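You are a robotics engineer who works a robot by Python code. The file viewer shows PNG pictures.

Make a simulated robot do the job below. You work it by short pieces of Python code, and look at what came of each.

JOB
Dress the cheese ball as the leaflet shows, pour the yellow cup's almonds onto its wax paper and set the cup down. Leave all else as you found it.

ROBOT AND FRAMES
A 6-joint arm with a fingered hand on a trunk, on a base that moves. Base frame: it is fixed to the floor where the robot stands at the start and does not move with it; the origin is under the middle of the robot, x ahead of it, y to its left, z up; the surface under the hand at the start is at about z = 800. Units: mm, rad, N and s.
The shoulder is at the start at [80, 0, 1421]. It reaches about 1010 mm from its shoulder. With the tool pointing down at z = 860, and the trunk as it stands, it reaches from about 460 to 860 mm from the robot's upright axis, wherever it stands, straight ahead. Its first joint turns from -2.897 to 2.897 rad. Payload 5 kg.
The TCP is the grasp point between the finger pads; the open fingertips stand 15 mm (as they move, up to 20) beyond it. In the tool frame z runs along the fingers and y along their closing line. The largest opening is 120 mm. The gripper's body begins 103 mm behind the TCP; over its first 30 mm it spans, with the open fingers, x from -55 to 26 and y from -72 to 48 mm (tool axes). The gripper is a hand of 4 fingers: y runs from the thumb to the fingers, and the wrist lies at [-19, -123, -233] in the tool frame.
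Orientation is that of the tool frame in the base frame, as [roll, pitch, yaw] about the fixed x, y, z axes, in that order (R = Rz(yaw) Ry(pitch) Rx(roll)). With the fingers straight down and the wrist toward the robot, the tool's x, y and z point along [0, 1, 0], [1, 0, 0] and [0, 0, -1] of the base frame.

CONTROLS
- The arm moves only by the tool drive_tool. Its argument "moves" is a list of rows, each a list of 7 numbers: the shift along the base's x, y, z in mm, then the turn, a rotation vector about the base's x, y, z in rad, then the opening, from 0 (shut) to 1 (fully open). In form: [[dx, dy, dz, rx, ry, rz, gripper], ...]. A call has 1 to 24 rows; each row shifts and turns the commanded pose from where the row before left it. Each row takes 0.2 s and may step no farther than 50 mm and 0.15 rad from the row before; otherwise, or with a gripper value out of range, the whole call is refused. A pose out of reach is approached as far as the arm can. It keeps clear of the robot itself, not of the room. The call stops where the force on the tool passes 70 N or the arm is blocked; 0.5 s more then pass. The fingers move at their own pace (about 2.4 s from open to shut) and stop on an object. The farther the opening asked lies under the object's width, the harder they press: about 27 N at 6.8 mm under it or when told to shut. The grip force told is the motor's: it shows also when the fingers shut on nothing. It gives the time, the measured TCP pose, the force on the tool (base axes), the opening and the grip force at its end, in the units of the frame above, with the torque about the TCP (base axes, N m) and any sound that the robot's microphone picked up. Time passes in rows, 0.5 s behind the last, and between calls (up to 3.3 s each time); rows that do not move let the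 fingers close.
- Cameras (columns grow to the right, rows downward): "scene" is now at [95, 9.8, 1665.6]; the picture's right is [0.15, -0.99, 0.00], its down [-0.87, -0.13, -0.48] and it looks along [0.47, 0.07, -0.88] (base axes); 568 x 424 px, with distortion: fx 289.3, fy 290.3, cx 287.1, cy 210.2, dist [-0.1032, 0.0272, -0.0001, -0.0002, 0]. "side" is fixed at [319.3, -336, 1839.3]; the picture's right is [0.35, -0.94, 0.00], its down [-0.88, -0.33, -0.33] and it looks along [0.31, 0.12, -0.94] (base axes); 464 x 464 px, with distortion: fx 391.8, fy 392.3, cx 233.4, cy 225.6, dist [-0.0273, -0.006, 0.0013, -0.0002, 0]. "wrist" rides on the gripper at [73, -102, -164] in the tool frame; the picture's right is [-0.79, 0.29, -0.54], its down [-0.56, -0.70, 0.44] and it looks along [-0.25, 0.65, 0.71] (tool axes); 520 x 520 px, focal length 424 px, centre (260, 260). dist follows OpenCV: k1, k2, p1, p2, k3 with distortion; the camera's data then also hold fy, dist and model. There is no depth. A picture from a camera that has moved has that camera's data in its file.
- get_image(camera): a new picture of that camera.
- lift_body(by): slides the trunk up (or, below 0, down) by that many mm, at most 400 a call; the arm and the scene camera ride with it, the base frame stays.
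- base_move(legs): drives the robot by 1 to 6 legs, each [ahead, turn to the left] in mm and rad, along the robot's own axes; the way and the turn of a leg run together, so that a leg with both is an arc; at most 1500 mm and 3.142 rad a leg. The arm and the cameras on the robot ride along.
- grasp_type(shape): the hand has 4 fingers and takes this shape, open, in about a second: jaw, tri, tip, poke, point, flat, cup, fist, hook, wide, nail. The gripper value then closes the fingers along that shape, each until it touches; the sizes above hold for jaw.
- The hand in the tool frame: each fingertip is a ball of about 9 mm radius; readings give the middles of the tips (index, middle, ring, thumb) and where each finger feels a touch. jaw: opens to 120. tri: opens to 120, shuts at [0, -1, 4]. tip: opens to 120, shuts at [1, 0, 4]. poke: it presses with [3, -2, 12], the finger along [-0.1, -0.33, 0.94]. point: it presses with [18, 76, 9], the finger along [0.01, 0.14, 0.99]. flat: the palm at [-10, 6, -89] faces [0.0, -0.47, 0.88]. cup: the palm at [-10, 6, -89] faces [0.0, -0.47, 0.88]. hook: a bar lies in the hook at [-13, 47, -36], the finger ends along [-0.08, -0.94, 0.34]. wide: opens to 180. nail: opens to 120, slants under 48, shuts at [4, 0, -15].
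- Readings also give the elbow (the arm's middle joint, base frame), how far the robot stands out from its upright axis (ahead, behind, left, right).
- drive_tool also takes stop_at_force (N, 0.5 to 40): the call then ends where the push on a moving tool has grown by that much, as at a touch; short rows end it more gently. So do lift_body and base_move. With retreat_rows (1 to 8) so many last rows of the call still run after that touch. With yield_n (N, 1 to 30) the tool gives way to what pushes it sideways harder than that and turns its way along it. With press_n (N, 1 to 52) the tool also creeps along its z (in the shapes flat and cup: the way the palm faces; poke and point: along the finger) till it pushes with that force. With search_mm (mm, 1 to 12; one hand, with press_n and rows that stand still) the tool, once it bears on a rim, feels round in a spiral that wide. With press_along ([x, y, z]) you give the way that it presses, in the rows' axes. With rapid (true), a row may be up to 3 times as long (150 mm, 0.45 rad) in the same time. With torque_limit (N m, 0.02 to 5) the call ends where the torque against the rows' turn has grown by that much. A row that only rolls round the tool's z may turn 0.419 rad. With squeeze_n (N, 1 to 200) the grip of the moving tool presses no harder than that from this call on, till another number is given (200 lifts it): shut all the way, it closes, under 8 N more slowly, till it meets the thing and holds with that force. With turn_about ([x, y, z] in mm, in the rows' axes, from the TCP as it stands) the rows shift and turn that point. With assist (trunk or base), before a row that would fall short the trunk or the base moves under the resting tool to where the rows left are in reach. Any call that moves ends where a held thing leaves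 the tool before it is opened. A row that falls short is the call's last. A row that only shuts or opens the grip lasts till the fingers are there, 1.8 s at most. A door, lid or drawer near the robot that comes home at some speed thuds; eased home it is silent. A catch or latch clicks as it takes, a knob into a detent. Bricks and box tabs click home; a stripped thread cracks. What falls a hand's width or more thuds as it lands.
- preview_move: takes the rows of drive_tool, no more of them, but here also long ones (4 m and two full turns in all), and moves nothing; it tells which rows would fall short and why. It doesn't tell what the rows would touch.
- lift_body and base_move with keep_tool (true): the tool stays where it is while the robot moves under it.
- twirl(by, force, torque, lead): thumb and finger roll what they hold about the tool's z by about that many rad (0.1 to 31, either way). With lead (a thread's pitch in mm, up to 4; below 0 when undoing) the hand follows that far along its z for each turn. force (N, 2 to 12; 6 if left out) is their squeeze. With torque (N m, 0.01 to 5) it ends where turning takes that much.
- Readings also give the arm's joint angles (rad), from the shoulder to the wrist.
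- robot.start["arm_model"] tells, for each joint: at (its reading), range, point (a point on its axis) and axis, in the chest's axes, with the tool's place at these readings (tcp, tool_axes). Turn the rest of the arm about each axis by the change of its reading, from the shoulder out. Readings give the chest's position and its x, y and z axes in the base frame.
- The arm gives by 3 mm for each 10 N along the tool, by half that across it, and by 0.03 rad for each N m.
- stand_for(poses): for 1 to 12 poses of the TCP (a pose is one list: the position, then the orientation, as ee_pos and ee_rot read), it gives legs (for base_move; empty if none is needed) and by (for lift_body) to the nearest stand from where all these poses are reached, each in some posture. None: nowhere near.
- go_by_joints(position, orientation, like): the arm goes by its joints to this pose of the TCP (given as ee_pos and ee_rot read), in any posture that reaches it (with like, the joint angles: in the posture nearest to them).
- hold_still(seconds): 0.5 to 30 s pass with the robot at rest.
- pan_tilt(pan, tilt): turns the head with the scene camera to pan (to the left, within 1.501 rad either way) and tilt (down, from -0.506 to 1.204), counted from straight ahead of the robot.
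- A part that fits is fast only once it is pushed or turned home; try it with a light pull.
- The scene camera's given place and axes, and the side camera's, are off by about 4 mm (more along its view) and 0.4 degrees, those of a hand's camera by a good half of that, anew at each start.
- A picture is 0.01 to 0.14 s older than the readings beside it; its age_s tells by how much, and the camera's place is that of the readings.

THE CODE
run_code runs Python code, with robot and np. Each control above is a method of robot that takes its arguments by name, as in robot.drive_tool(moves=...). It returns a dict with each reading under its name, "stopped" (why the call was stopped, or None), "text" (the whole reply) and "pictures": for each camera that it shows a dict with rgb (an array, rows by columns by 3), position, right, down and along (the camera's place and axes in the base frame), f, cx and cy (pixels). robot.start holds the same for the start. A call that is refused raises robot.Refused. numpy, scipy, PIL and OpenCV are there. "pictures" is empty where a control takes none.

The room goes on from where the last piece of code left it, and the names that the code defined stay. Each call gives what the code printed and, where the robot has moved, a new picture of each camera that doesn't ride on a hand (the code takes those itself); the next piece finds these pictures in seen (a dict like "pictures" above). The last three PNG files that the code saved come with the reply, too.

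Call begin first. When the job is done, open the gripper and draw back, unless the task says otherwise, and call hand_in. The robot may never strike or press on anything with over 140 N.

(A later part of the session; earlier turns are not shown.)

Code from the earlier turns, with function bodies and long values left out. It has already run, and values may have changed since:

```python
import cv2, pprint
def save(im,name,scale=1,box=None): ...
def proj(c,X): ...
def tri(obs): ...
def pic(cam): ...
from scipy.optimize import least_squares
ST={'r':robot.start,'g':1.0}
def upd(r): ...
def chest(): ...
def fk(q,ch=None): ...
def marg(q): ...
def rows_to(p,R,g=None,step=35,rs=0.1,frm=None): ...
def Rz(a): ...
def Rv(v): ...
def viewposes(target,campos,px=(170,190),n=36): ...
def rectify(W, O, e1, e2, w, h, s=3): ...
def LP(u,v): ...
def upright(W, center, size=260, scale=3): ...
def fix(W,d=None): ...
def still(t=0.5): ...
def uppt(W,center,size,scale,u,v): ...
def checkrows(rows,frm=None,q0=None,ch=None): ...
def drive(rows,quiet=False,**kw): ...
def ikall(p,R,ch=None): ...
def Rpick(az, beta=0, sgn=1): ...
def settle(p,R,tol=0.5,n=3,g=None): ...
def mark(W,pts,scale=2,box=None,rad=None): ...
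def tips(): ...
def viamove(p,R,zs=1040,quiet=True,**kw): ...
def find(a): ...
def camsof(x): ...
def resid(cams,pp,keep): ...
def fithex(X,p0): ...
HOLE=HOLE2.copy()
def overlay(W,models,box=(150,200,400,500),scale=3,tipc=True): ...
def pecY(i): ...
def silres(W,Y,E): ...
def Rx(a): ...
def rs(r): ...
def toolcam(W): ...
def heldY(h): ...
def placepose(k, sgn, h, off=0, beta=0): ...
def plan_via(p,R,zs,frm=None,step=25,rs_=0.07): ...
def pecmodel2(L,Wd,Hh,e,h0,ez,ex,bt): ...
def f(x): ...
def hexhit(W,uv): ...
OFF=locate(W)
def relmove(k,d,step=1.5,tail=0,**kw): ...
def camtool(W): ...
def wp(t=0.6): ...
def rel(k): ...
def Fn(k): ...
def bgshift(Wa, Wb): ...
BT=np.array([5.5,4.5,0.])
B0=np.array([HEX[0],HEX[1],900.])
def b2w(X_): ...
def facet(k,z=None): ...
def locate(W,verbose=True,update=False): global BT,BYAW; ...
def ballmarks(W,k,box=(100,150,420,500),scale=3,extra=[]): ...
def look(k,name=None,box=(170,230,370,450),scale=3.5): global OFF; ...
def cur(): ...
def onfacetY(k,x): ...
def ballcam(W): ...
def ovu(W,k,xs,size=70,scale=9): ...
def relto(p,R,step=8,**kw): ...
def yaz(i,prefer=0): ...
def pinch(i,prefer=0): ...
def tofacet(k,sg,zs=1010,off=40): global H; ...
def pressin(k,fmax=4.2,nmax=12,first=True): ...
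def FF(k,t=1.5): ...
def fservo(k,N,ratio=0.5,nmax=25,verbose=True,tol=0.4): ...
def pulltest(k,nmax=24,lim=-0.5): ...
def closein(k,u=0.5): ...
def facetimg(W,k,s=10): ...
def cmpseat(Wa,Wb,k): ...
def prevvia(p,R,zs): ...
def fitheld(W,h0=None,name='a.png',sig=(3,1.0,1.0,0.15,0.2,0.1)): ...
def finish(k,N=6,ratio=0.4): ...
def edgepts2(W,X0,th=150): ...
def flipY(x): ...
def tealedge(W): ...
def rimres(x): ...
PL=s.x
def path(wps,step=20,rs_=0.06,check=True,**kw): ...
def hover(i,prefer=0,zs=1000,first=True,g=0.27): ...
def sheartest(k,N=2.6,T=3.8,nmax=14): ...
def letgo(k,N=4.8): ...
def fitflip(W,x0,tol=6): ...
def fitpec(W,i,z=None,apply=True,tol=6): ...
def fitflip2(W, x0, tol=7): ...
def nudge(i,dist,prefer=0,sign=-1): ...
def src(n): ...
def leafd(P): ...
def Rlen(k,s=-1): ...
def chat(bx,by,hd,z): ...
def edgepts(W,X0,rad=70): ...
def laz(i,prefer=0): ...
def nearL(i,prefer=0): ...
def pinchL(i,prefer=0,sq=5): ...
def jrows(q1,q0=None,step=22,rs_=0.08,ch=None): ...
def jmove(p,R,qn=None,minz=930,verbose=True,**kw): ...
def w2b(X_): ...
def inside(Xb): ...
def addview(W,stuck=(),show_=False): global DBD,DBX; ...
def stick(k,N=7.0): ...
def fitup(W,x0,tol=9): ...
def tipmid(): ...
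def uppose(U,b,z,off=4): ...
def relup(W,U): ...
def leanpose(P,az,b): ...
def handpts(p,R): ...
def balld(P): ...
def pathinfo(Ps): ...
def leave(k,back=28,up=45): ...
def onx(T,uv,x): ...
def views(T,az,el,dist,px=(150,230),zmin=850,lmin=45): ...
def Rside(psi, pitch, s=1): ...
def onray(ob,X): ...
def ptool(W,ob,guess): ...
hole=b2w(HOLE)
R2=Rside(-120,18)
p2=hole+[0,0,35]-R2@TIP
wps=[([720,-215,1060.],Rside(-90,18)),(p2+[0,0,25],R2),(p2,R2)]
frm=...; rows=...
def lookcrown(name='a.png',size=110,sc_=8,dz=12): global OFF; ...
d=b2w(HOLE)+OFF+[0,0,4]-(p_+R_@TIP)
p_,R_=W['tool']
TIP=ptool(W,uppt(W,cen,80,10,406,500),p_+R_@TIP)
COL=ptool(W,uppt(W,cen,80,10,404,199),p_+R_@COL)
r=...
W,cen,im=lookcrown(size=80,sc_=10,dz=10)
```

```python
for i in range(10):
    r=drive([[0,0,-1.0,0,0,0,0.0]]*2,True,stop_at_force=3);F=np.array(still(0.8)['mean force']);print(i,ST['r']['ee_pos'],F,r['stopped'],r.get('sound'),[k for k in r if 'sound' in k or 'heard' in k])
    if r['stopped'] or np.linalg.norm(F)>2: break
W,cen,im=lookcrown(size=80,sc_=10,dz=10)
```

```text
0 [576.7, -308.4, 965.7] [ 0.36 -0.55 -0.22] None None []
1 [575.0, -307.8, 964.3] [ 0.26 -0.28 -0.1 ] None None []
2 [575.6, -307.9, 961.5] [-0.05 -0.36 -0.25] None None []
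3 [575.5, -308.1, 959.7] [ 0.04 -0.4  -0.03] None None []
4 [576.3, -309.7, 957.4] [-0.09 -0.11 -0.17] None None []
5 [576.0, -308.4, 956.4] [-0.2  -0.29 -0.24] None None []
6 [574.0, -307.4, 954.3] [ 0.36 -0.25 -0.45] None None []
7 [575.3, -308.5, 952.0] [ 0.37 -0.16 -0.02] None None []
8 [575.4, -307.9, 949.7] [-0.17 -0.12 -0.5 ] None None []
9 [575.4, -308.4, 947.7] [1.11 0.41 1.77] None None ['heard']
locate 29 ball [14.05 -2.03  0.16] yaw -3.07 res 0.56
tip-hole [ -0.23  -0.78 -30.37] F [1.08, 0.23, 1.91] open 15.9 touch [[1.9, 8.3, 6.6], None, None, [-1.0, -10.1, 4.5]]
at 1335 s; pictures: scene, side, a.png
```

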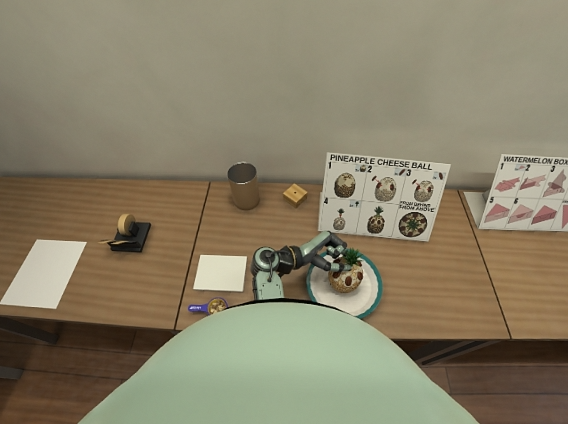

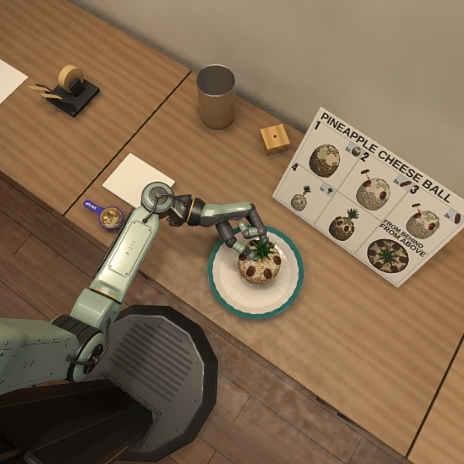

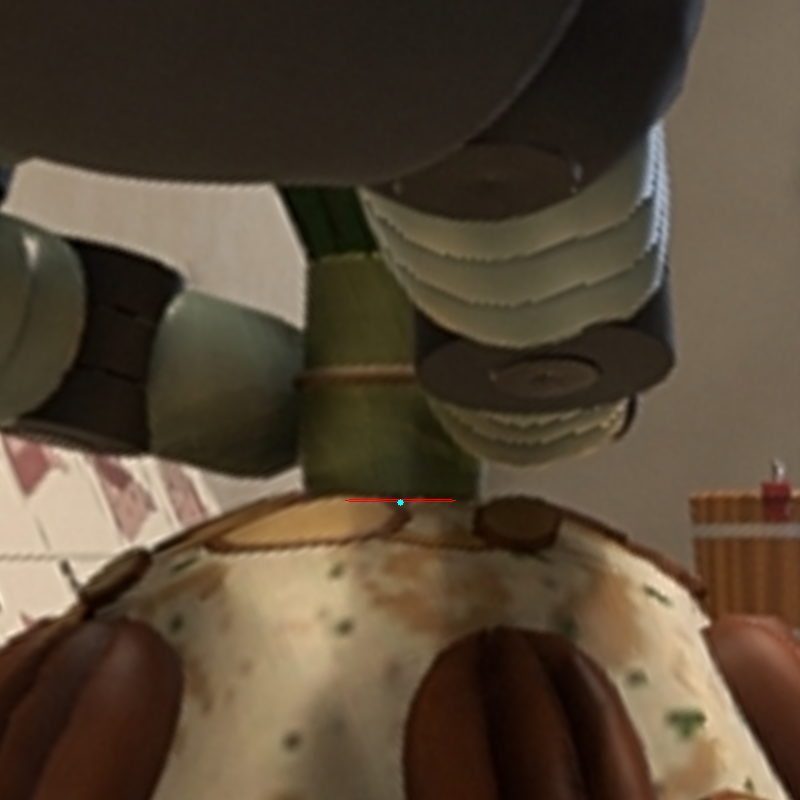

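```python
print(r['heard']);print(r['text'][-400:])
for i in range(8):
    F=np.array(ST['r']['mean force'])
    if F[2]>5: break
    r=drive([[float(np.clip(0.2*F[0],-0.3,0.3)),float(np.clip(0.2*F[1],-0.3,0.3)),-0.5,0,0,0,0.0]],True);F=np.array(still(0.8)['mean force']);print(i,ST['r']['ee_pos'],F,r['stopped'],r.get('heard'),ST['r'].get('heard'))
W,cen,im=lookcrown(size=80,sc_=10,dz=10)
```

```text
snap
6, -1.384, 0.169]
elbow: [240.5, -44.9, 1087.9]
joints allow a turn about the tool's z of: [1.222, -1.745]
trunk travel left (down, up): [-774.0, 66.0]
robot x, y, heading: [141.3, -29.0, -0.197]
stands out: [561.0, 296.0, 338.0, 338.0]
chest position: [141.2, -29.0, 1494.7]
chest axes: [[0.9801, -0.1984, 0.0], [0.1984, 0.9801, -0.0001], [0.0, 0.0001, 1.0]]
head pan, tilt: [0.0, 0.948]
heard: snap
0 [575.3, -308.4, 947.6] [1.23 0.52 1.97] None None None
1 [575.4, -307.6, 948.0] [ 0.65 -0.14  2.63] None None None
2 [575.4, -307.6, 948.1] [ 0.59 -0.16  3.01] None None None
3 [575.8, -307.7, 947.9] [-0.58  0.09  3.31] None None None
4 [575.9, -307.3, 948.1] [-0.07 -0.05  5.16] None None None
locate 28 ball [15.81 -1.8  -0.18] yaw -2.85 res 0.48
tip-hole [  0.34   0.2  -31.5 ] F [0.24, 0.33, 5.16] open 13.4 touch [[1.7, 8.5, 5.6], None, None, [0.2, -9.6, 4.3]]
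at 1341 s; pictures: scene, side, a.png
```

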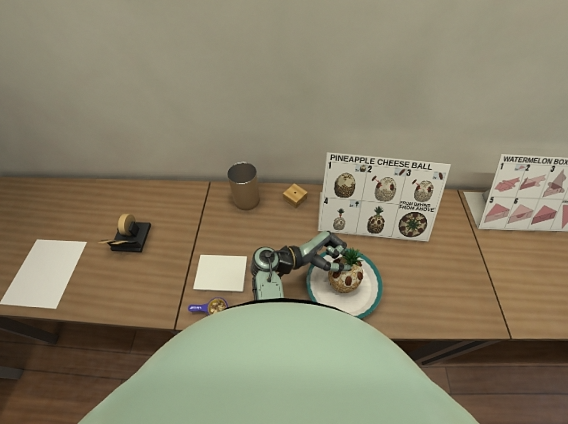

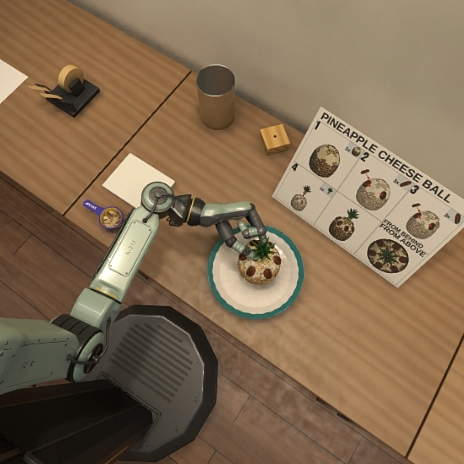

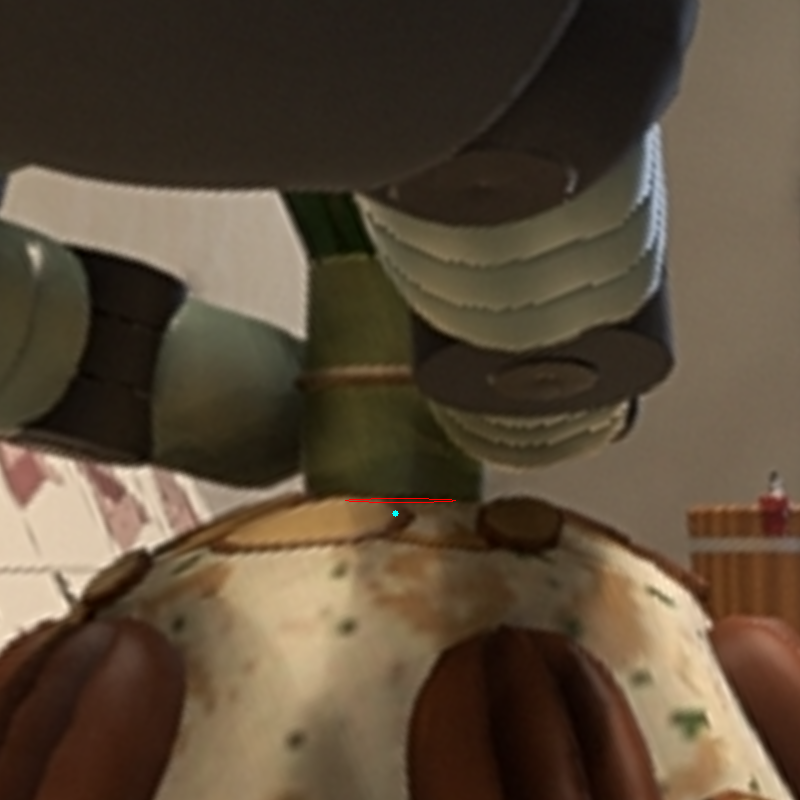

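```python
for i in range(12):
    F=np.array(ST['r']['mean force'])
    if F[2]<-1.0: break
    r=drive([[float(np.clip(0.15*F[0],-0.2,0.2)),float(np.clip(0.15*F[1],-0.2,0.2)),0.45 if F[2]>1 else 0.3,0,0,0,0.0]],True);F=np.array(still(1.0)['mean force']);print(i,ST['r']['ee_pos'],F,r['stopped'],r.get('heard'),ST['r'].get('heard'))
W,cen,im=lookcrown(size=80,sc_=10,dz=10)
```

```text
0 [575.9, -307.2, 948.4] [ 0.38 -0.34  4.17] None None None
1 [575.9, -307.2, 948.5] [ 0.22 -0.45  4.18] None None None
2 [575.9, -307.5, 948.6] [0.9  1.04 3.63] None None None
3 [575.7, -309.1, 947.8] [ 0.37 -0.17  1.88] None None None
4 [575.7, -309.1, 947.9] [ 0.34 -0.05  2.42] None None None
5 [575.8, -309.5, 948.3] [0.97 1.23 0.9 ] None None None
6 [575.9, -309.3, 948.3] [0.21 0.58 0.46] None None None
7 [577.5, -307.7, 948.6] [ 0.07  0.39 -1.69] None None None
locate 31 ball [14.12 -2.39 -0.31] yaw -2.8 res 0.49
tip-hole [  0.8   -0.47 -29.46] F [0.26, 0.35, -1.89] open 13.3 touch [[1.8, 7.0, 6.0], None, None, [0.8, -11.7, 4.9]]
at 1353 s; pictures: scene, side, a.png
```

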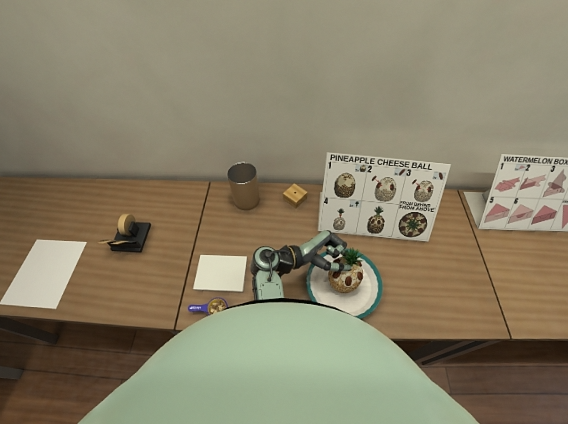

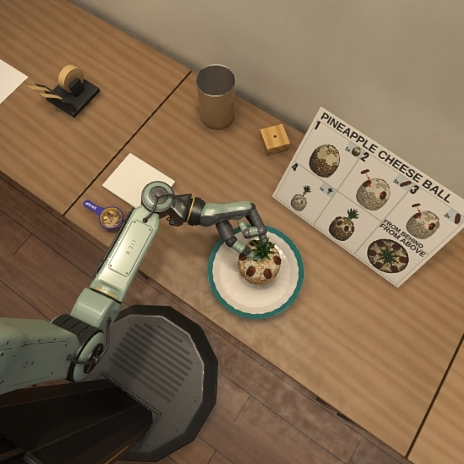

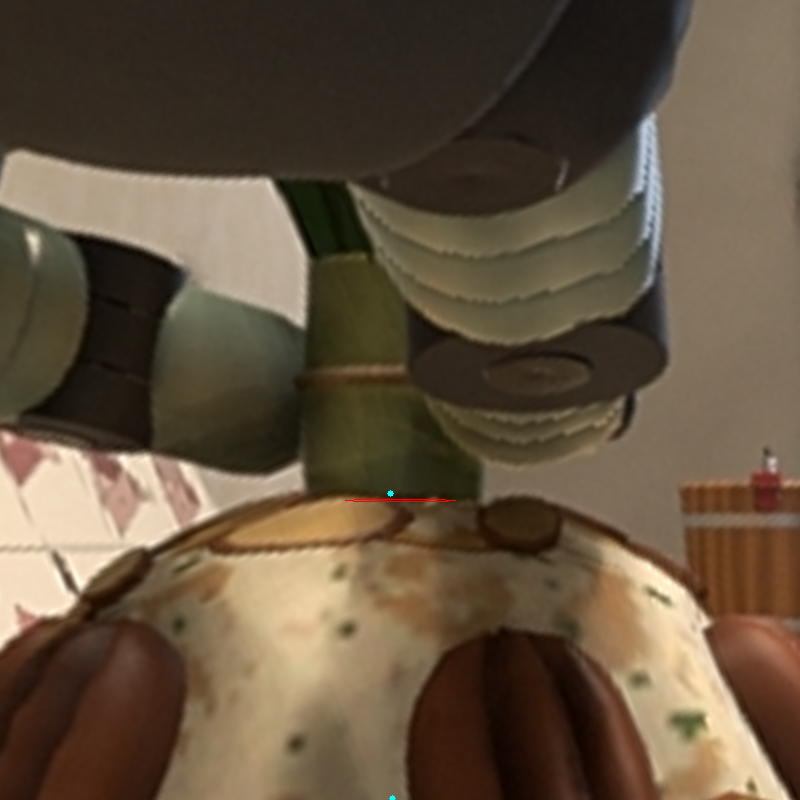

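```python
r=drive([[0,0,-0.6,0,0,0,0.0]],True);print(still(0.8)['mean force'])
r=drive([[0,0,0,0,0,0,0.2]],True);rs(r);print(r.get('heard'))
hz2=np.array([np.cos(np.radians(-120)),np.sin(np.radians(-120)),0])
r=drive([[*map(float,-hz2*2),0,0,0,0.22]]*3+[[*map(float,-hz2*6+[0,0,1]),0,0,0,0.25]]*10,True);rs(r);print(r.get('heard'))
W=fix(wp());save(W['rgb'],'w.png',2)
```

```text
[-0.15, 0.21, -0.97]
  pos [577.4, -307.8, 948.5] F [-0.6, -0.1, -0.1] [0.02, 0.41, -0.08] open 22.8 gf 0.1 tips [0.8, 21.0, 4.9] [-0.1, -21.6, 2.9] touch None None 
None
  pos [610.2, -248.9, 957.9] F [0.0, -0.5, -0.3] None open 28.2 gf 0.1 tips [1.0, 23.3, 5.2] [0.6, -24.6, 3.1] touch None None 
None
at 1359 s; pictures: scene, side, w.png
```

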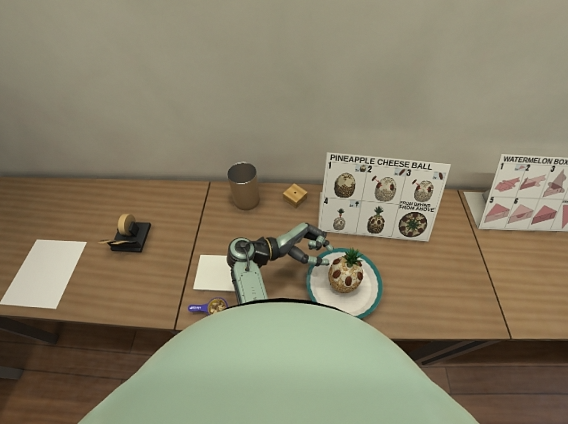

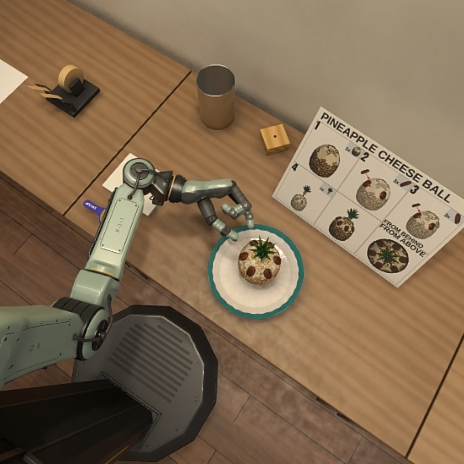

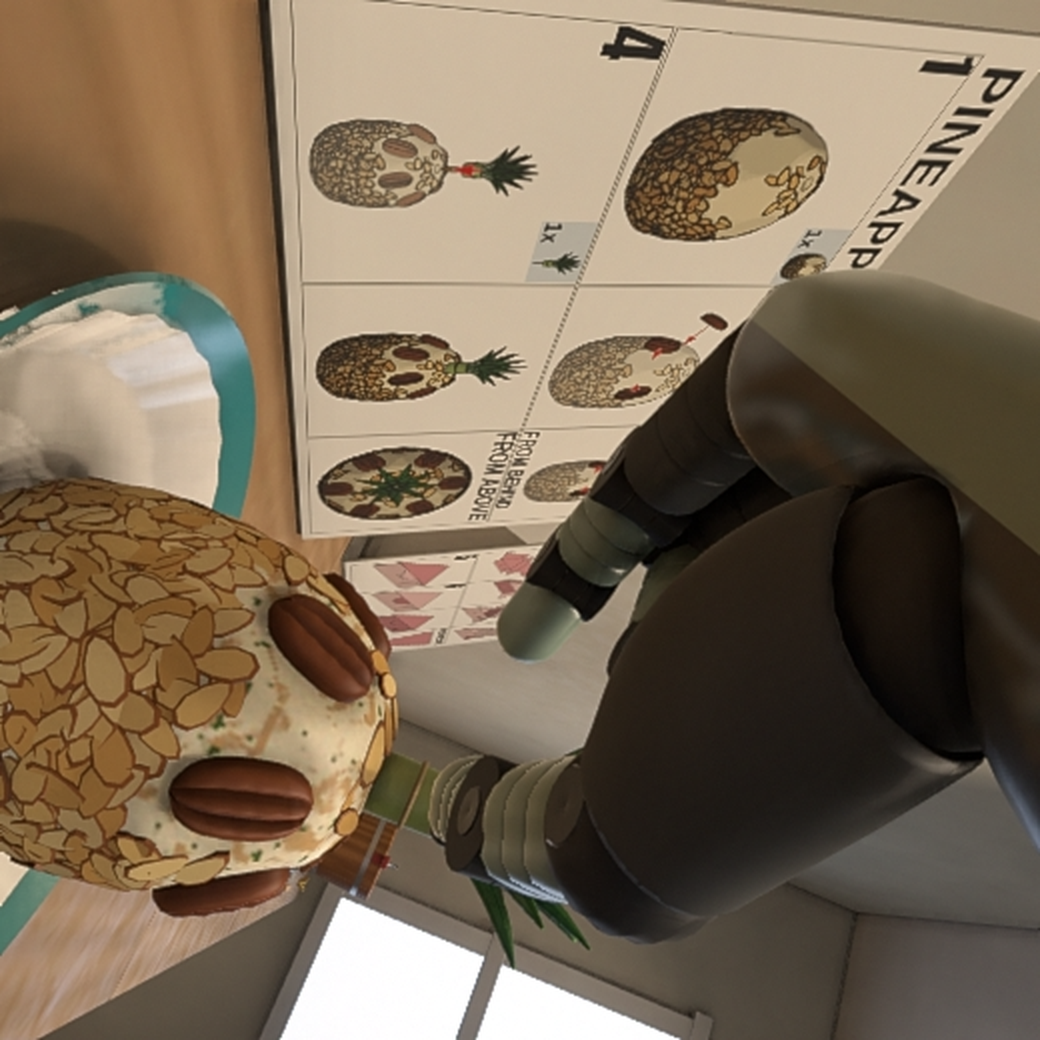

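```python
r=path([([640,-150,1040.],Rside(-100,30))],step=20,rs_=0.07);rs(r)
ims=[]
for pan,tilt in ((-1.2,0.55),(1.2,0.55)):
    r=upd(robot.pan_tilt(pan=pan,tilt=tilt));S=pic('scene');ims.append(S)
save(ims[0]['rgb'],'a.png',2.2);save(ims[1]['rgb'],'b.png',2.2)
r=upd(robot.pan_tilt(pan=0,tilt=0.948))
```

```text
pos [641.1, -151.9, 1041.3] F [0.4, -0.1, -0.5] None open 28.3 gf 0.0 tips [1.0, 23.3, 5.2] [0.6, -24.6, 3.1] touch None None
at 1367 s; pictures: scene, side, a.png, b.png
```

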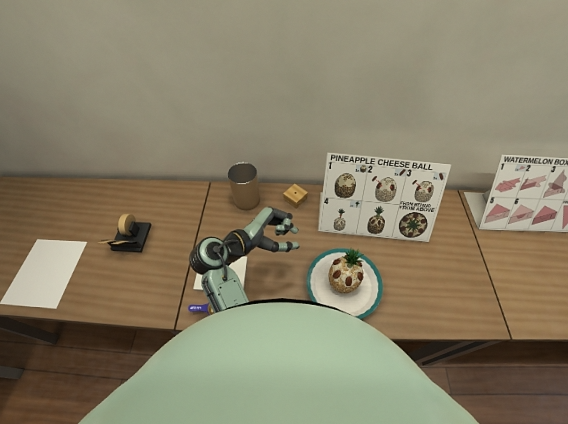

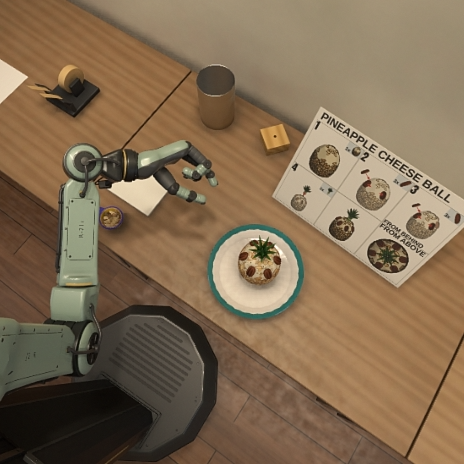

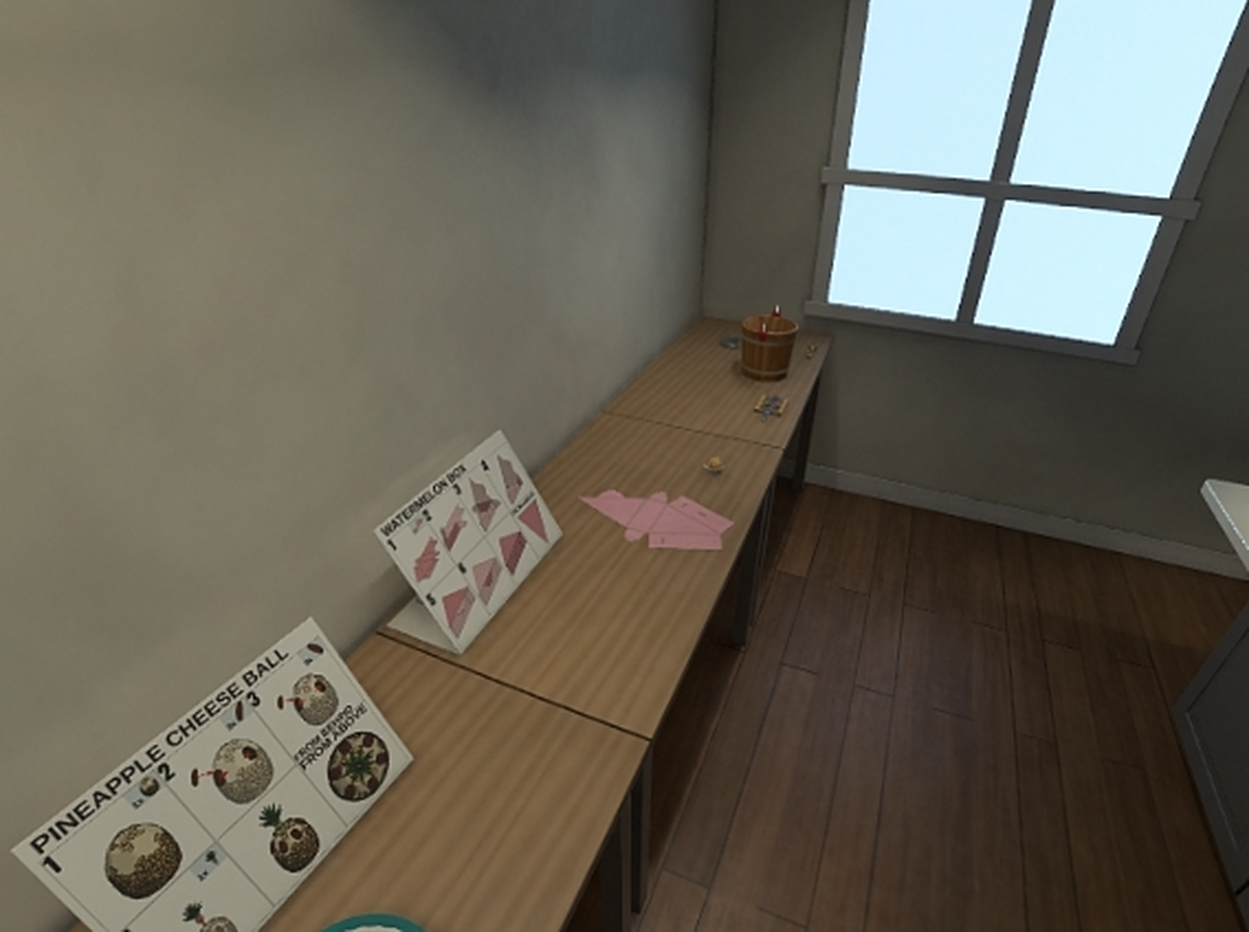

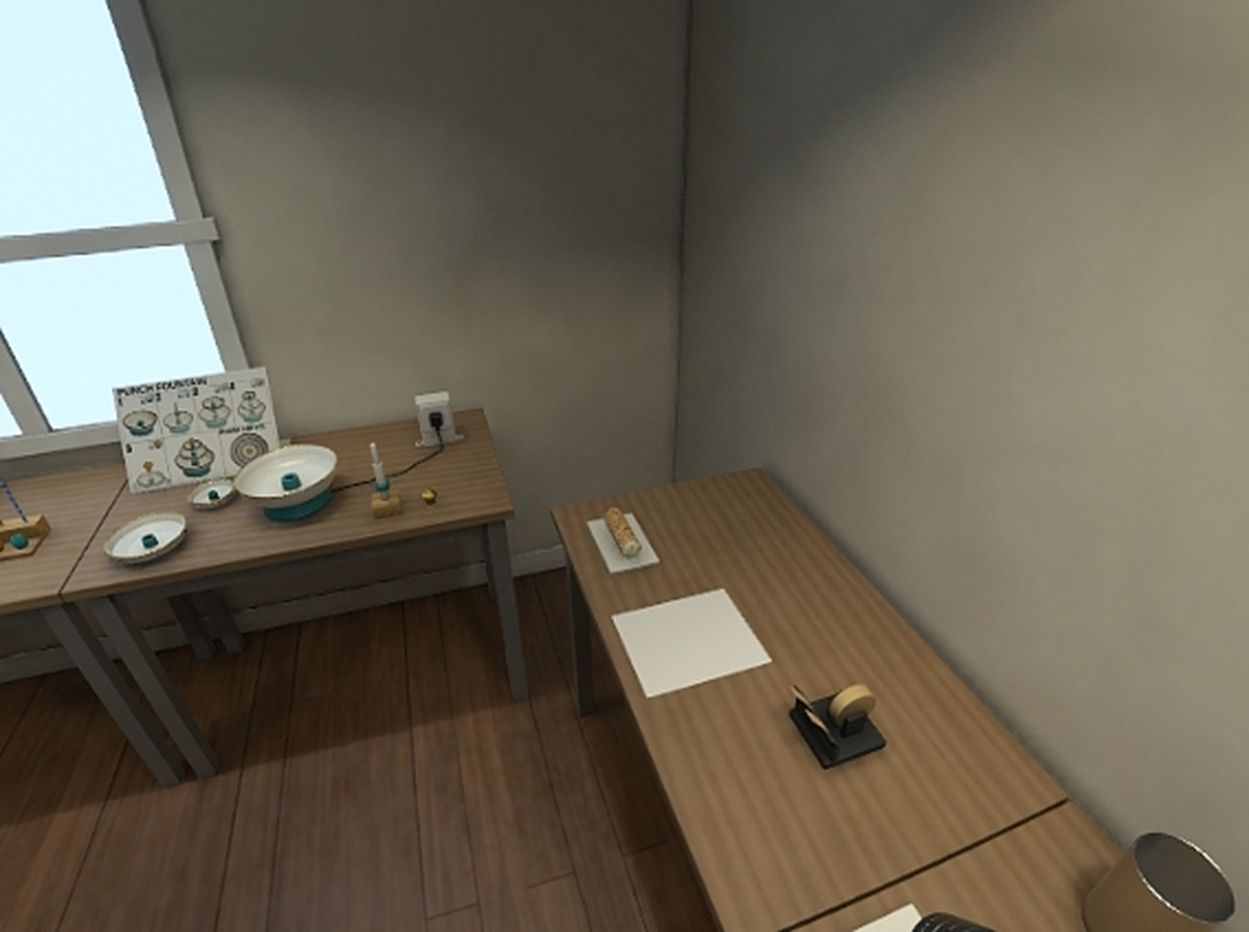

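```python
r=jmove(np.array([700,-60,1050.]),Rpick(-10,0),minz=950);rs(r)
r=upd(robot.base_move(legs=[[-143,0],[0,0.19]]));print(r['robot x, y, heading'],r['ee_pos'],r['stopped'],chest()[0])
CUP=np.array([559,114,820.])
def views2(T,az,el,dist,px=(150,230),zmin=850):
    d=np.array([np.cos(np.radians(az))*np.cos(np.radians(el)),np.sin(np.radians(az))*np.cos(np.radians(el)),np.sin(np.radians(el))])
    out=[]
    for a,p,R,q in viewposes(T,T+d*dist,px=px,n=24):
        HP=handpts(p,R);cp,cR=chest();el_=cR.T@(fk(q)[2][3]-cp)
        if HP[:,2].min()<zmin or marg(q)<0.12 or leafd(HP).min()<60 or balld(HP).min()<80 or el_[0]<60: continue
        out.append((np.abs(q-np.array(ST['r']['joint angles'])).sum(),p,R,q,HP[:,2].min()))
    out.sort(key=lambda o:o[0]);return out
for az,el,dist in ((-90,20,260),(-120,20,260),(-60,20,260),(0,20,260),(180,70,240),(170,30,260),(90,20,280)):
    o=views2(CUP+[0,15,0],az,el,dist);print(az,el,len(o),[(x[1].round().tolist(),x[3].round(2).tolist(),round(x[4])) for x in o[:2]])
```

```text
q [-0.16  0.08  0.    2.2  -0.08 -1.63  0.1 ]
n 17 min z 1017.0 leaf 232.0 ball 188.0 tcp [[642.0, -151.0, 1041.0], [648.0, -146.0, 1028.0], [655.0, -138.0, 1019.0], [662.0, -127.0, 1014.0], [670.0, -115.0, 1013.0], [678.0, -102.0, 1016.0], [686.0, -88.0, 1024.0], [694.0, -74.0, 1035.0], [700.0, -60.0, 1050.0]]
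  pos [696.4, -61.1, 1049.2] F [-0.2, 0.5, 0.7] None open 28.3 gf 0.1 tips [1.0, 23.3, 5.2] [0.6, -24.6, 3.1] touch None None 
[2.6, 0.1, -0.011] [553.6, 72.5, 1048.6] None [   3.3   -0.2 1494.7]
-90 20 3 [([539.0, 90.0, 910.0], [0.35, 0.18, 0.0, 1.19, 1.14, -1.82, 2.29], 859), ([623.0, 79.0, 879.0], [0.26, 0.52, 0.0, 0.7, 1.14, -1.69, -2.78], 866)]
-120 20 2 [([587.0, 57.0, 883.0], [0.32, 0.06, 0.0, 1.4, 1.23, -1.36, -2.48], 872), ([578.0, 68.0, 897.0], [0.3, -0.0, 0.0, 1.49, 1.22, -1.35, -2.7], 890)]
-60 20 0 []
0 20 0 []
180 70 10 [([532.0, 56.0, 860.0], [-0.11, 0.06, 0.0, 1.71, -0.03, -1.43, -0.0], 859), ([515.0, 61.0, 854.0], [-0.1, 0.0, 0.0, 1.75, -0.02, -1.41, 0.25], 853)]
170 30 3 [([537.0, 128.0, 918.0], [-0.72, -0.13, 0.0, 1.74, -0.91, -1.02, -0.6], 898), ([540.0, 147.0, 917.0], [-0.78, -0.1, 0.0, 1.67, -0.95, -1.04, -0.79], 878)]
90 20 0 []
at 1373 s; pictures: scene, side
```

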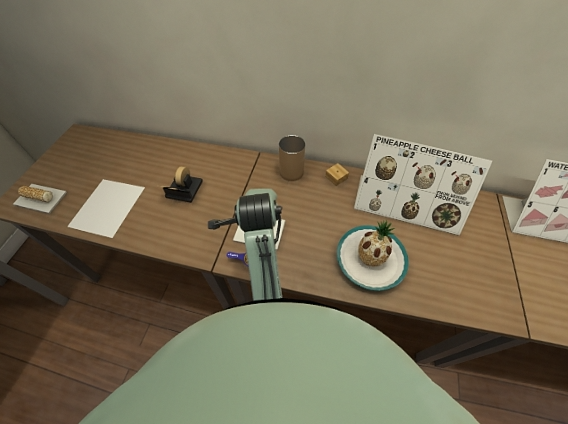

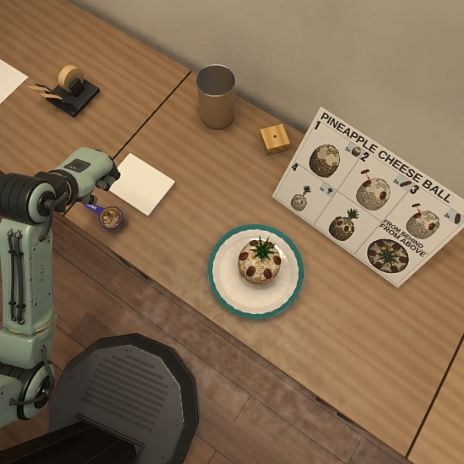

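```python
o=views2(CUP+[0,15,0],170,68,260,zmin=865);_,p,R,q,_=o[0]
r=jmove(p,R,qn=q,minz=860);rs(r)
K1=fix(wp());save(upright(K1,CUP+[0,25,10],160,6),'a.png')
o=views2(CUP+[0,15,0],172,24,265,zmin=865);_,p,R,q,_=o[0]
r=jmove(p,R,qn=q,minz=855);rs(r)
K2=fix(wp());save(upright(K2,CUP+[0,25,10],160,6),'b.png')
```

```text
q [-0.17 -0.    0.    1.83 -0.11 -1.47  0.2 ]
n 11 min z 878.0 leaf 371.0 ball 274.0 tcp [[555.0, 72.0, 1050.0], [554.0, 72.0, 1033.0], [552.0, 71.0, 1016.0], [549.0, 70.0, 999.0], [546.0, 70.0, 982.0], [542.0, 69.0, 965.0], [538.0, 68.0, 947.0], [532.0, 67.0, 930.0], [526.0, 65.0, 913.0], [520.0, 64.0, 895.0], [512.0, 63.0, 878.0]]
  pos [510.7, 61.8, 878.6] F [-0.3, 1.0, -0.3] None open 28.3 gf 0.2 tips [1.0, 23.3, 5.2] [0.6, -24.6, 3.1] touch None None 
q [-0.82 -0.16  0.    1.67 -1.1  -0.98 -0.58]
n 29 min z 860.0 leaf 371.0 ball 274.0 tcp [[512.0, 62.0, 879.0], [510.0, 60.0, 867.0], [510.0, 60.0, 862.0], [513.0, 63.0, 863.0], [518.0, 71.0, 870.0], [523.0, 86.0, 883.0], [526.0, 109.0, 899.0], [525.0, 141.0, 917.0]]
  pos [523.9, 141.2, 915.0] F [-0.4, -0.1, 0.7] None open 28.3 gf 0.1 tips [1.0, 23.3, 5.2] [0.6, -24.6, 3.1] touch None None
at 1383 s; pictures: scene, side, a.png, b.png
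```

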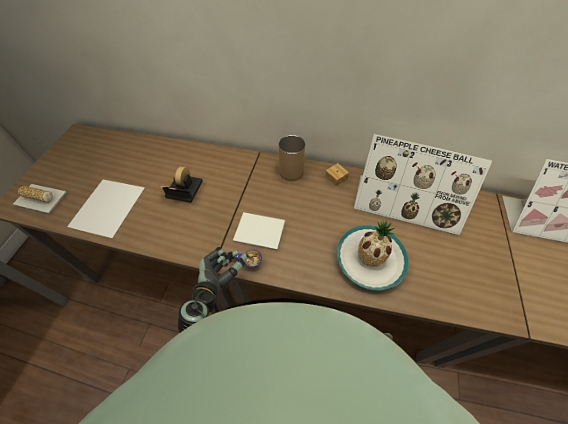

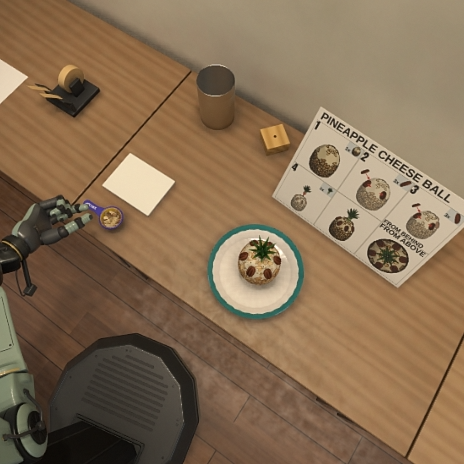

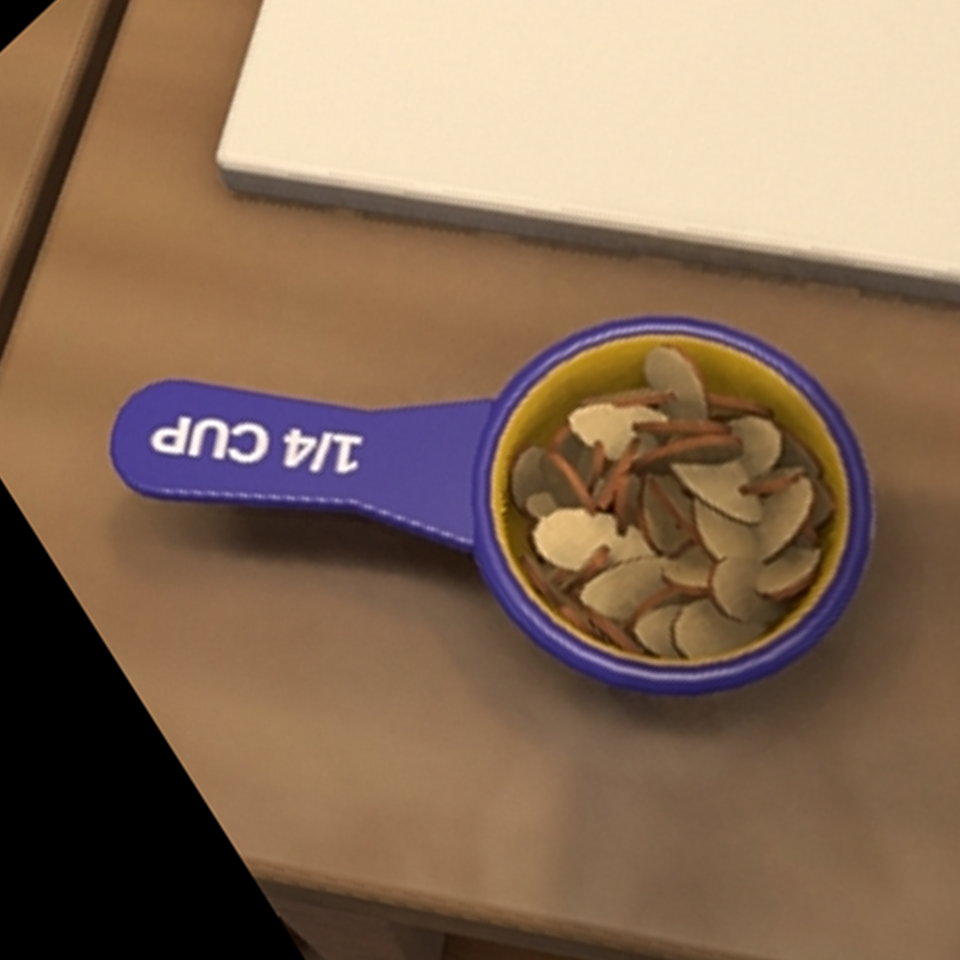

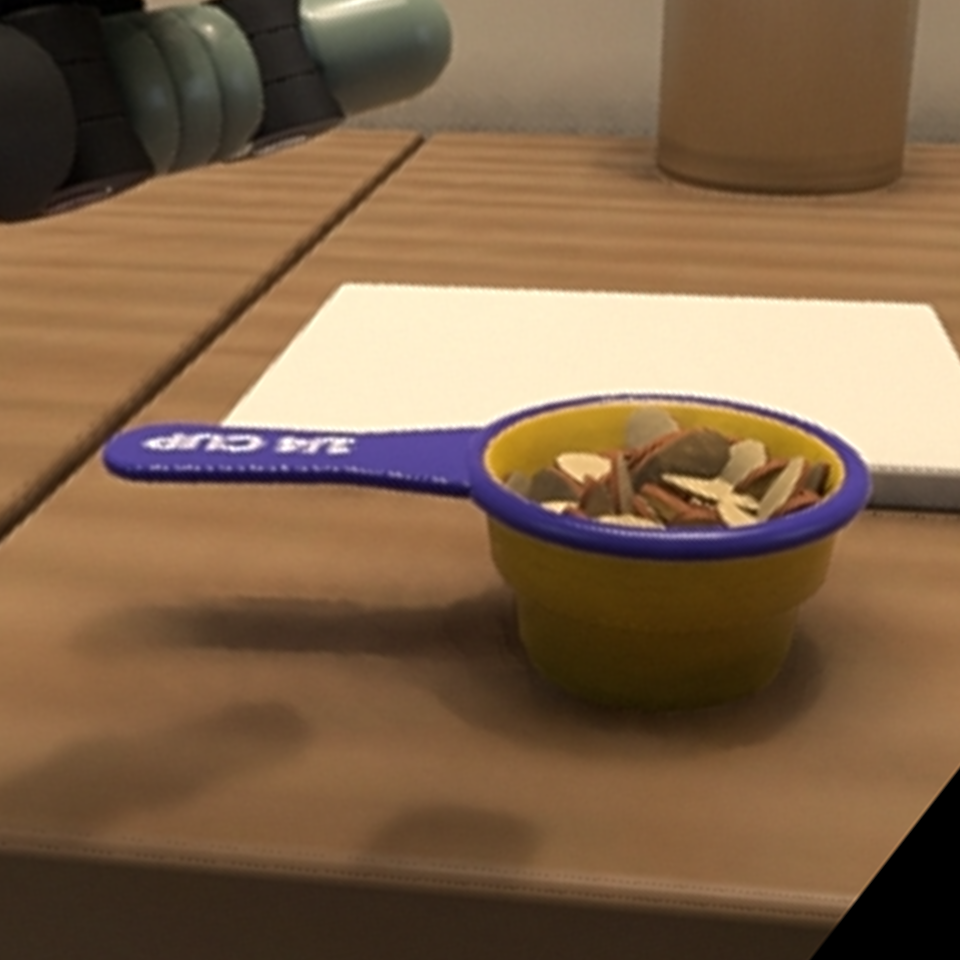

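```python
cen=CUP+[0,25,10]
def U(W,u,v): return uppt(W,cen,160,6,u,v)
print('handle tip',tri([U(K1,110,440),U(K2,103,448)]))
print('C of CUP',tri([U(K1,245,440),U(K2,238,441)]))
print('neck near',tri([U(K1,360,500),U(K2,362,477)]))
print('root near',tri([U(K1,472,543),U(K2,468,488)]))
def purple(W):
    a=np.asarray(W['rgb'],float);return ((a[...,2]>a[...,1]+18)&(a[...,2]>a[...,0]+8)).astype(np.uint8)
def torus(x,n=72):
    th=np.linspace(0,2*np.pi,n,endpoint=False)[:,None];ph=np.linspace(0,2*np.pi,12,endpoint=False)[None]
    rr=x[3]+x[4]*np.cos(ph);return np.stack([x[0]+rr*np.cos(th),x[1]+rr*np.sin(th),x[2]+x[4]*np.sin(ph)+0*th],-1).reshape(-1,3)
def rimedge(W,x):
    m=cv2.morphologyEx(purple(W),cv2.MORPH_CLOSE,np.ones((3,3),np.uint8));c=max(cv2.findContours(m,cv2.RETR_EXTERNAL,cv2.CHAIN_APPROX_NONE)[0],key=len)[:,0].astype(float)
    return c[np.abs(silres(W,torus(x),c))<4]
x=np.array([559,114,833,31,2.3])
for it in range(3):
    Es=[rimedge(W_,x) for W_ in (K1,K2)]
    x=least_squares(lambda x:np.r_[np.concatenate([silres(W_,torus(x),E)+0.3 for W_,E in zip((K1,K2),Es)]),(x[4]-2.3)*20],x,loss='soft_l1',f_scale=0.5).x
print(x);RIM=x.copy()
def cupmodel(c):
    th=np.linspace(0,2*np.pi,48)[:,None];return [np.r_[c[:2],0]+np.array([0,0,z])+r_*(np.cos(th)*[1,0,0]+np.sin(th)*[0,1,0]) for r_,z in ((33.3,c[2]),(29.5,c[2]-4),(28,c[2]-14),(24,c[2]-17),(22,801.5))]
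im=mark(K2,[],4,(60,130,300,330))
for C_ in cupmodel(RIM): cv2.polylines(im,[np.round((proj(K2,C_)-[60,130]+0.5)*4-0.5).astype(np.int32)],True,(255,0,0),1)
save(im,'a.png')
save(rectify(K1,np.array([610,220,RIM[2]+2]),np.array([0,-1.,0]),np.array([-1.,0,0]),150,100,8),'b.png')
```

```text
handle tip (array([567.42, 200.56, 834.74]), [0.8163325273958056, 0.8163325273957317])
C of CUP (array([565.75, 178.12, 835.81]), [0.8064949037371238, 0.8064949037371391])
neck near (array([555.28, 158.75, 832.8 ]), [0.11290380409661627, 0.1129038040966051])
root near (array([546.54, 141.55, 833.68]), [0.5869873498713607, 0.5869873498714012])
[554.31 109.9  833.2   31.52   1.74]
at 1383 s; pictures: a.png, b.png
```

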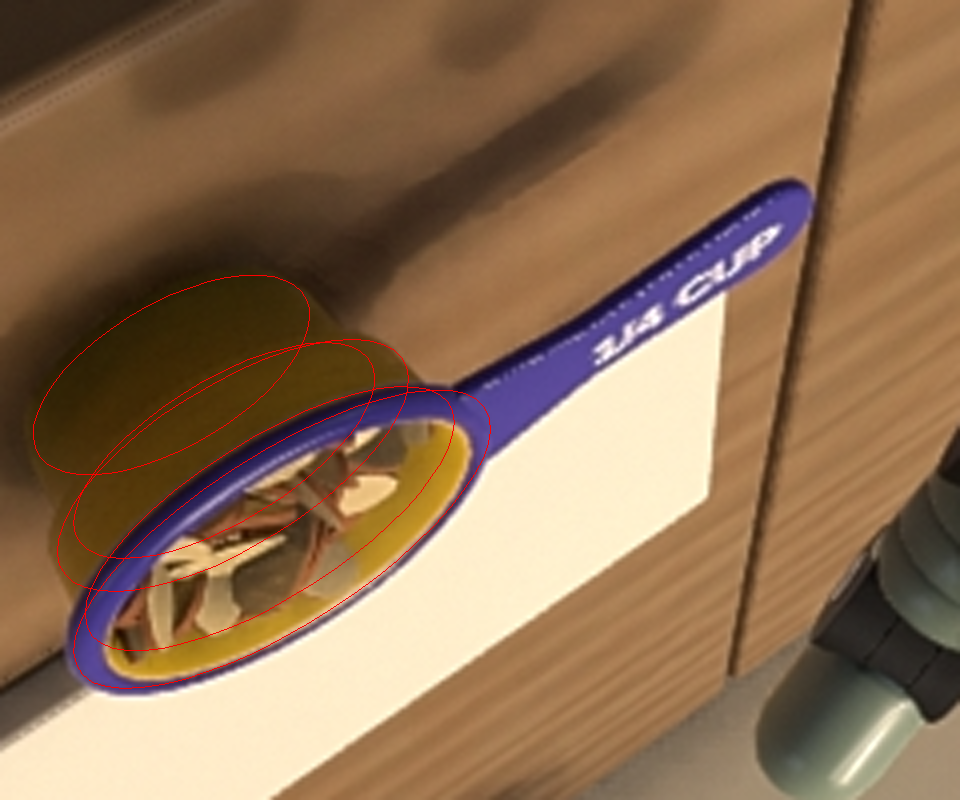

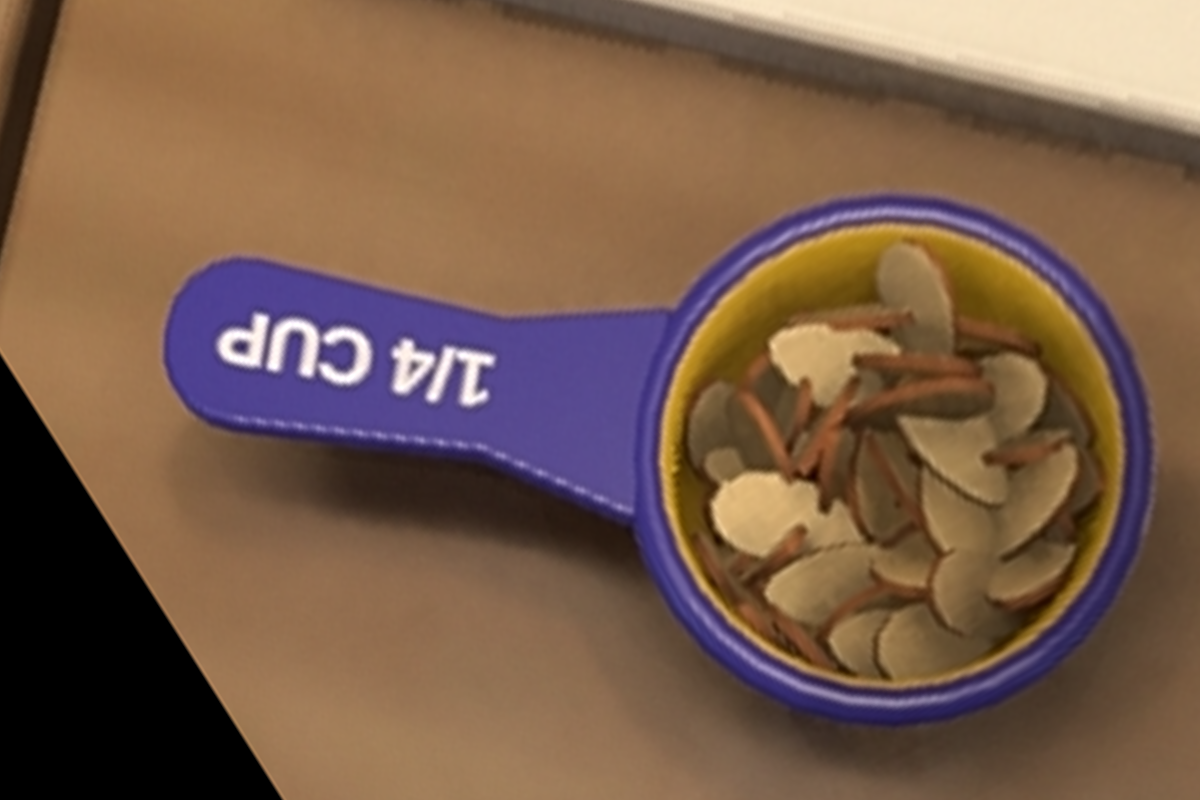

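```python
print(PL)
HS=np.array([[1,37,4,9],[3,47,-15,10],[6,57,-42,12],[8,50,-70,13],[10,35,-100,16],[-20,45,-42,11],[-14,15,-42,10],[-42,42,-52,11],[-36,12,-52,10],[-42,32,-100,16],
 [0,-37,3,10],[0,-49,-19,12],[0,-55,-58,15],[0,-45,-90,26],[-40,-45,-125,20],[10,-55,-130,20],[10,20,-130,20],[-40,20,-130,20],[-17,-55,-165,40],[-19,-95,-205,40],[-19,-123,-233,52],[76,-104,-168,24],[45,-95,-190,14]],float)
PC=np.array([554.6,-309.3]);BC=(B0+BT)[:2]
def platez(r_): return np.interp(r_,[0,88,112,119,127,127.1],[809,809,828,836,836,801])
ang=np.linspace(0,2*np.pi,48,endpoint=False)
def clear(P,rad):
    # clearances to ball+pecans+crown, plate, table
    r_=np.linalg.norm(P[:,:2]-BC,axis=1)
    zz=np.r_[np.linspace(809,933,32),np.linspace(936,1022,22)]
    rr=np.interp(zz,[809,830,860,886,893,925,933,934,956,988,1006,1022],[35,50,55,53,57,39,14,10,10,35,24,10])
    db=np.sqrt((r_[:,None]-rr)**2+(P[:,2:3]-zz)**2).min(1)*np.where((r_<np.interp(P[:,2],zz,rr,left=0,right=0)),-1,1)-rad
    rp=np.linalg.norm(P[:,:2]-PC,axis=1);rs_=np.linspace(0,127,64)
    dp=np.sqrt((rp[:,None]-rs_)**2+(P[:,2:3]-platez(rs_))**2).min(1)*np.where(P[:,2]<platez(rp),-1,1)-rad
    e=P[:,0]*0.98-P[:,1]*0.198-460
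    dt=np.where(e>0,P[:,2]-801,np.hypot(e,np.maximum(P[:,2]-801,0)))-rad
    return db,dp,dt
CUPC=np.array([554.3,109.0,833.2]);HAZ=82
cupP=np.vstack([np.c_[r_*np.cos(ang),r_*np.sin(ang),0*ang+z] for r_,z in ((33,1),(28.5,-14),(22,-32))]+[np.array([[s_*np.cos(np.radians(HAZ))+w_*np.sin(np.radians(HAZ)),s_*np.sin(np.radians(HAZ))-w_*np.cos(np.radians(HAZ)),1] for s_ in (50,70,92) for w_ in (-11,11)])])
def e2(a): return np.array([np.cos(np.radians(a)),np.sin(np.radians(a)),0])
def gripin(psi,th,s):
    R0=Rside(psi,th,s);return np.array([0,0,-11.])-R0@np.array([0.5,0,4]),R0   # relative to rim centre
def pourpose(grip,lipaz,L,daz,tau):
    # lipaz: azimuth of the lip in the cup's rest frame; daz: world pour direction; L lip point
    Q=Rv(np.cross([0,0,1.],e2(daz))*np.radians(tau))@Rz(np.radians(daz-lipaz));c=L-Q@(31*e2(lipaz))
    return c+Q@grip[0],Q@grip[1],c,Q
def lipz(tau): return np.interp(tau,[0,25,45,70,130],[878,866,853,846,846])
res=[]
for s in (1,-1):
  for th in (30,40,50):
    for psi in range(-180,180,15):
        g=gripin(psi,th,s);P=CUPC+g[0]+HS[:,:3]@g[1].T
        if clear(P,HS[:,3])[2].min()<8: continue
        dh=(np.linalg.norm((P-CUPC)[:,None]-cupP[-6:],axis=2).min(1)-HS[:,3]).min()
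        fa=min(abs((psi+90*k-HAZ+180)%360-180) for k in (1,-1))
        if dh<6 or fa<42: continue
        for gam in (-60,-45,-30,0,30,45,60):
            lipaz=psi+gam
            if abs((lipaz-HAZ+180)%360-180)<75: continue
            for phi in (140,155,170,185,200):
                for inw in (-80,-60,-40,-20,0,20,40,60,80):
                    daz=phi+180+inw;worst=np.array([99,99,99,99.])
                    for tau in (125,90,45,0):
                        L=np.r_[PC+76*e2(phi)[:2]-4*e2(daz)[:2],lipz(tau)]
                        p,R,c,Q=pourpose(g,lipaz,L,daz,tau)
                        a_=[v.min() for v in clear(p+HS[:,:3]@R.T,HS[:,3])];b_=[v.min() for v in clear(c+cupP[::3]@Q.T,0)]
                        worst=np.minimum(worst,[a_[0],min(a_[1],a_[2]),b_[0],b_[1]])
                        if worst[0]<15 or worst[1]<8 or worst[2]<8: break
                    else: res.append((s,th,psi,gam,phi,inw,*worst.round()))
res=np.array(res);print(len(res))
for s in (1,-1):
    for gam in (-60,-45,-30,0,30,45,60):
        m=res[(res[:,0]==s)&(res[:,3]==gam)] if len(res) else []
        if len(m): print(s,gam,len(m),sorted(set(m[:,5])),sorted(set(m[:,1])),m[np.argmax(np.minimum(m[:,6],m[:,7]*2))])
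```

```text
[ 554.56 -309.3   835.19  125.12]
0
at 1383 s; pictures: none, as the robot has not moved
```

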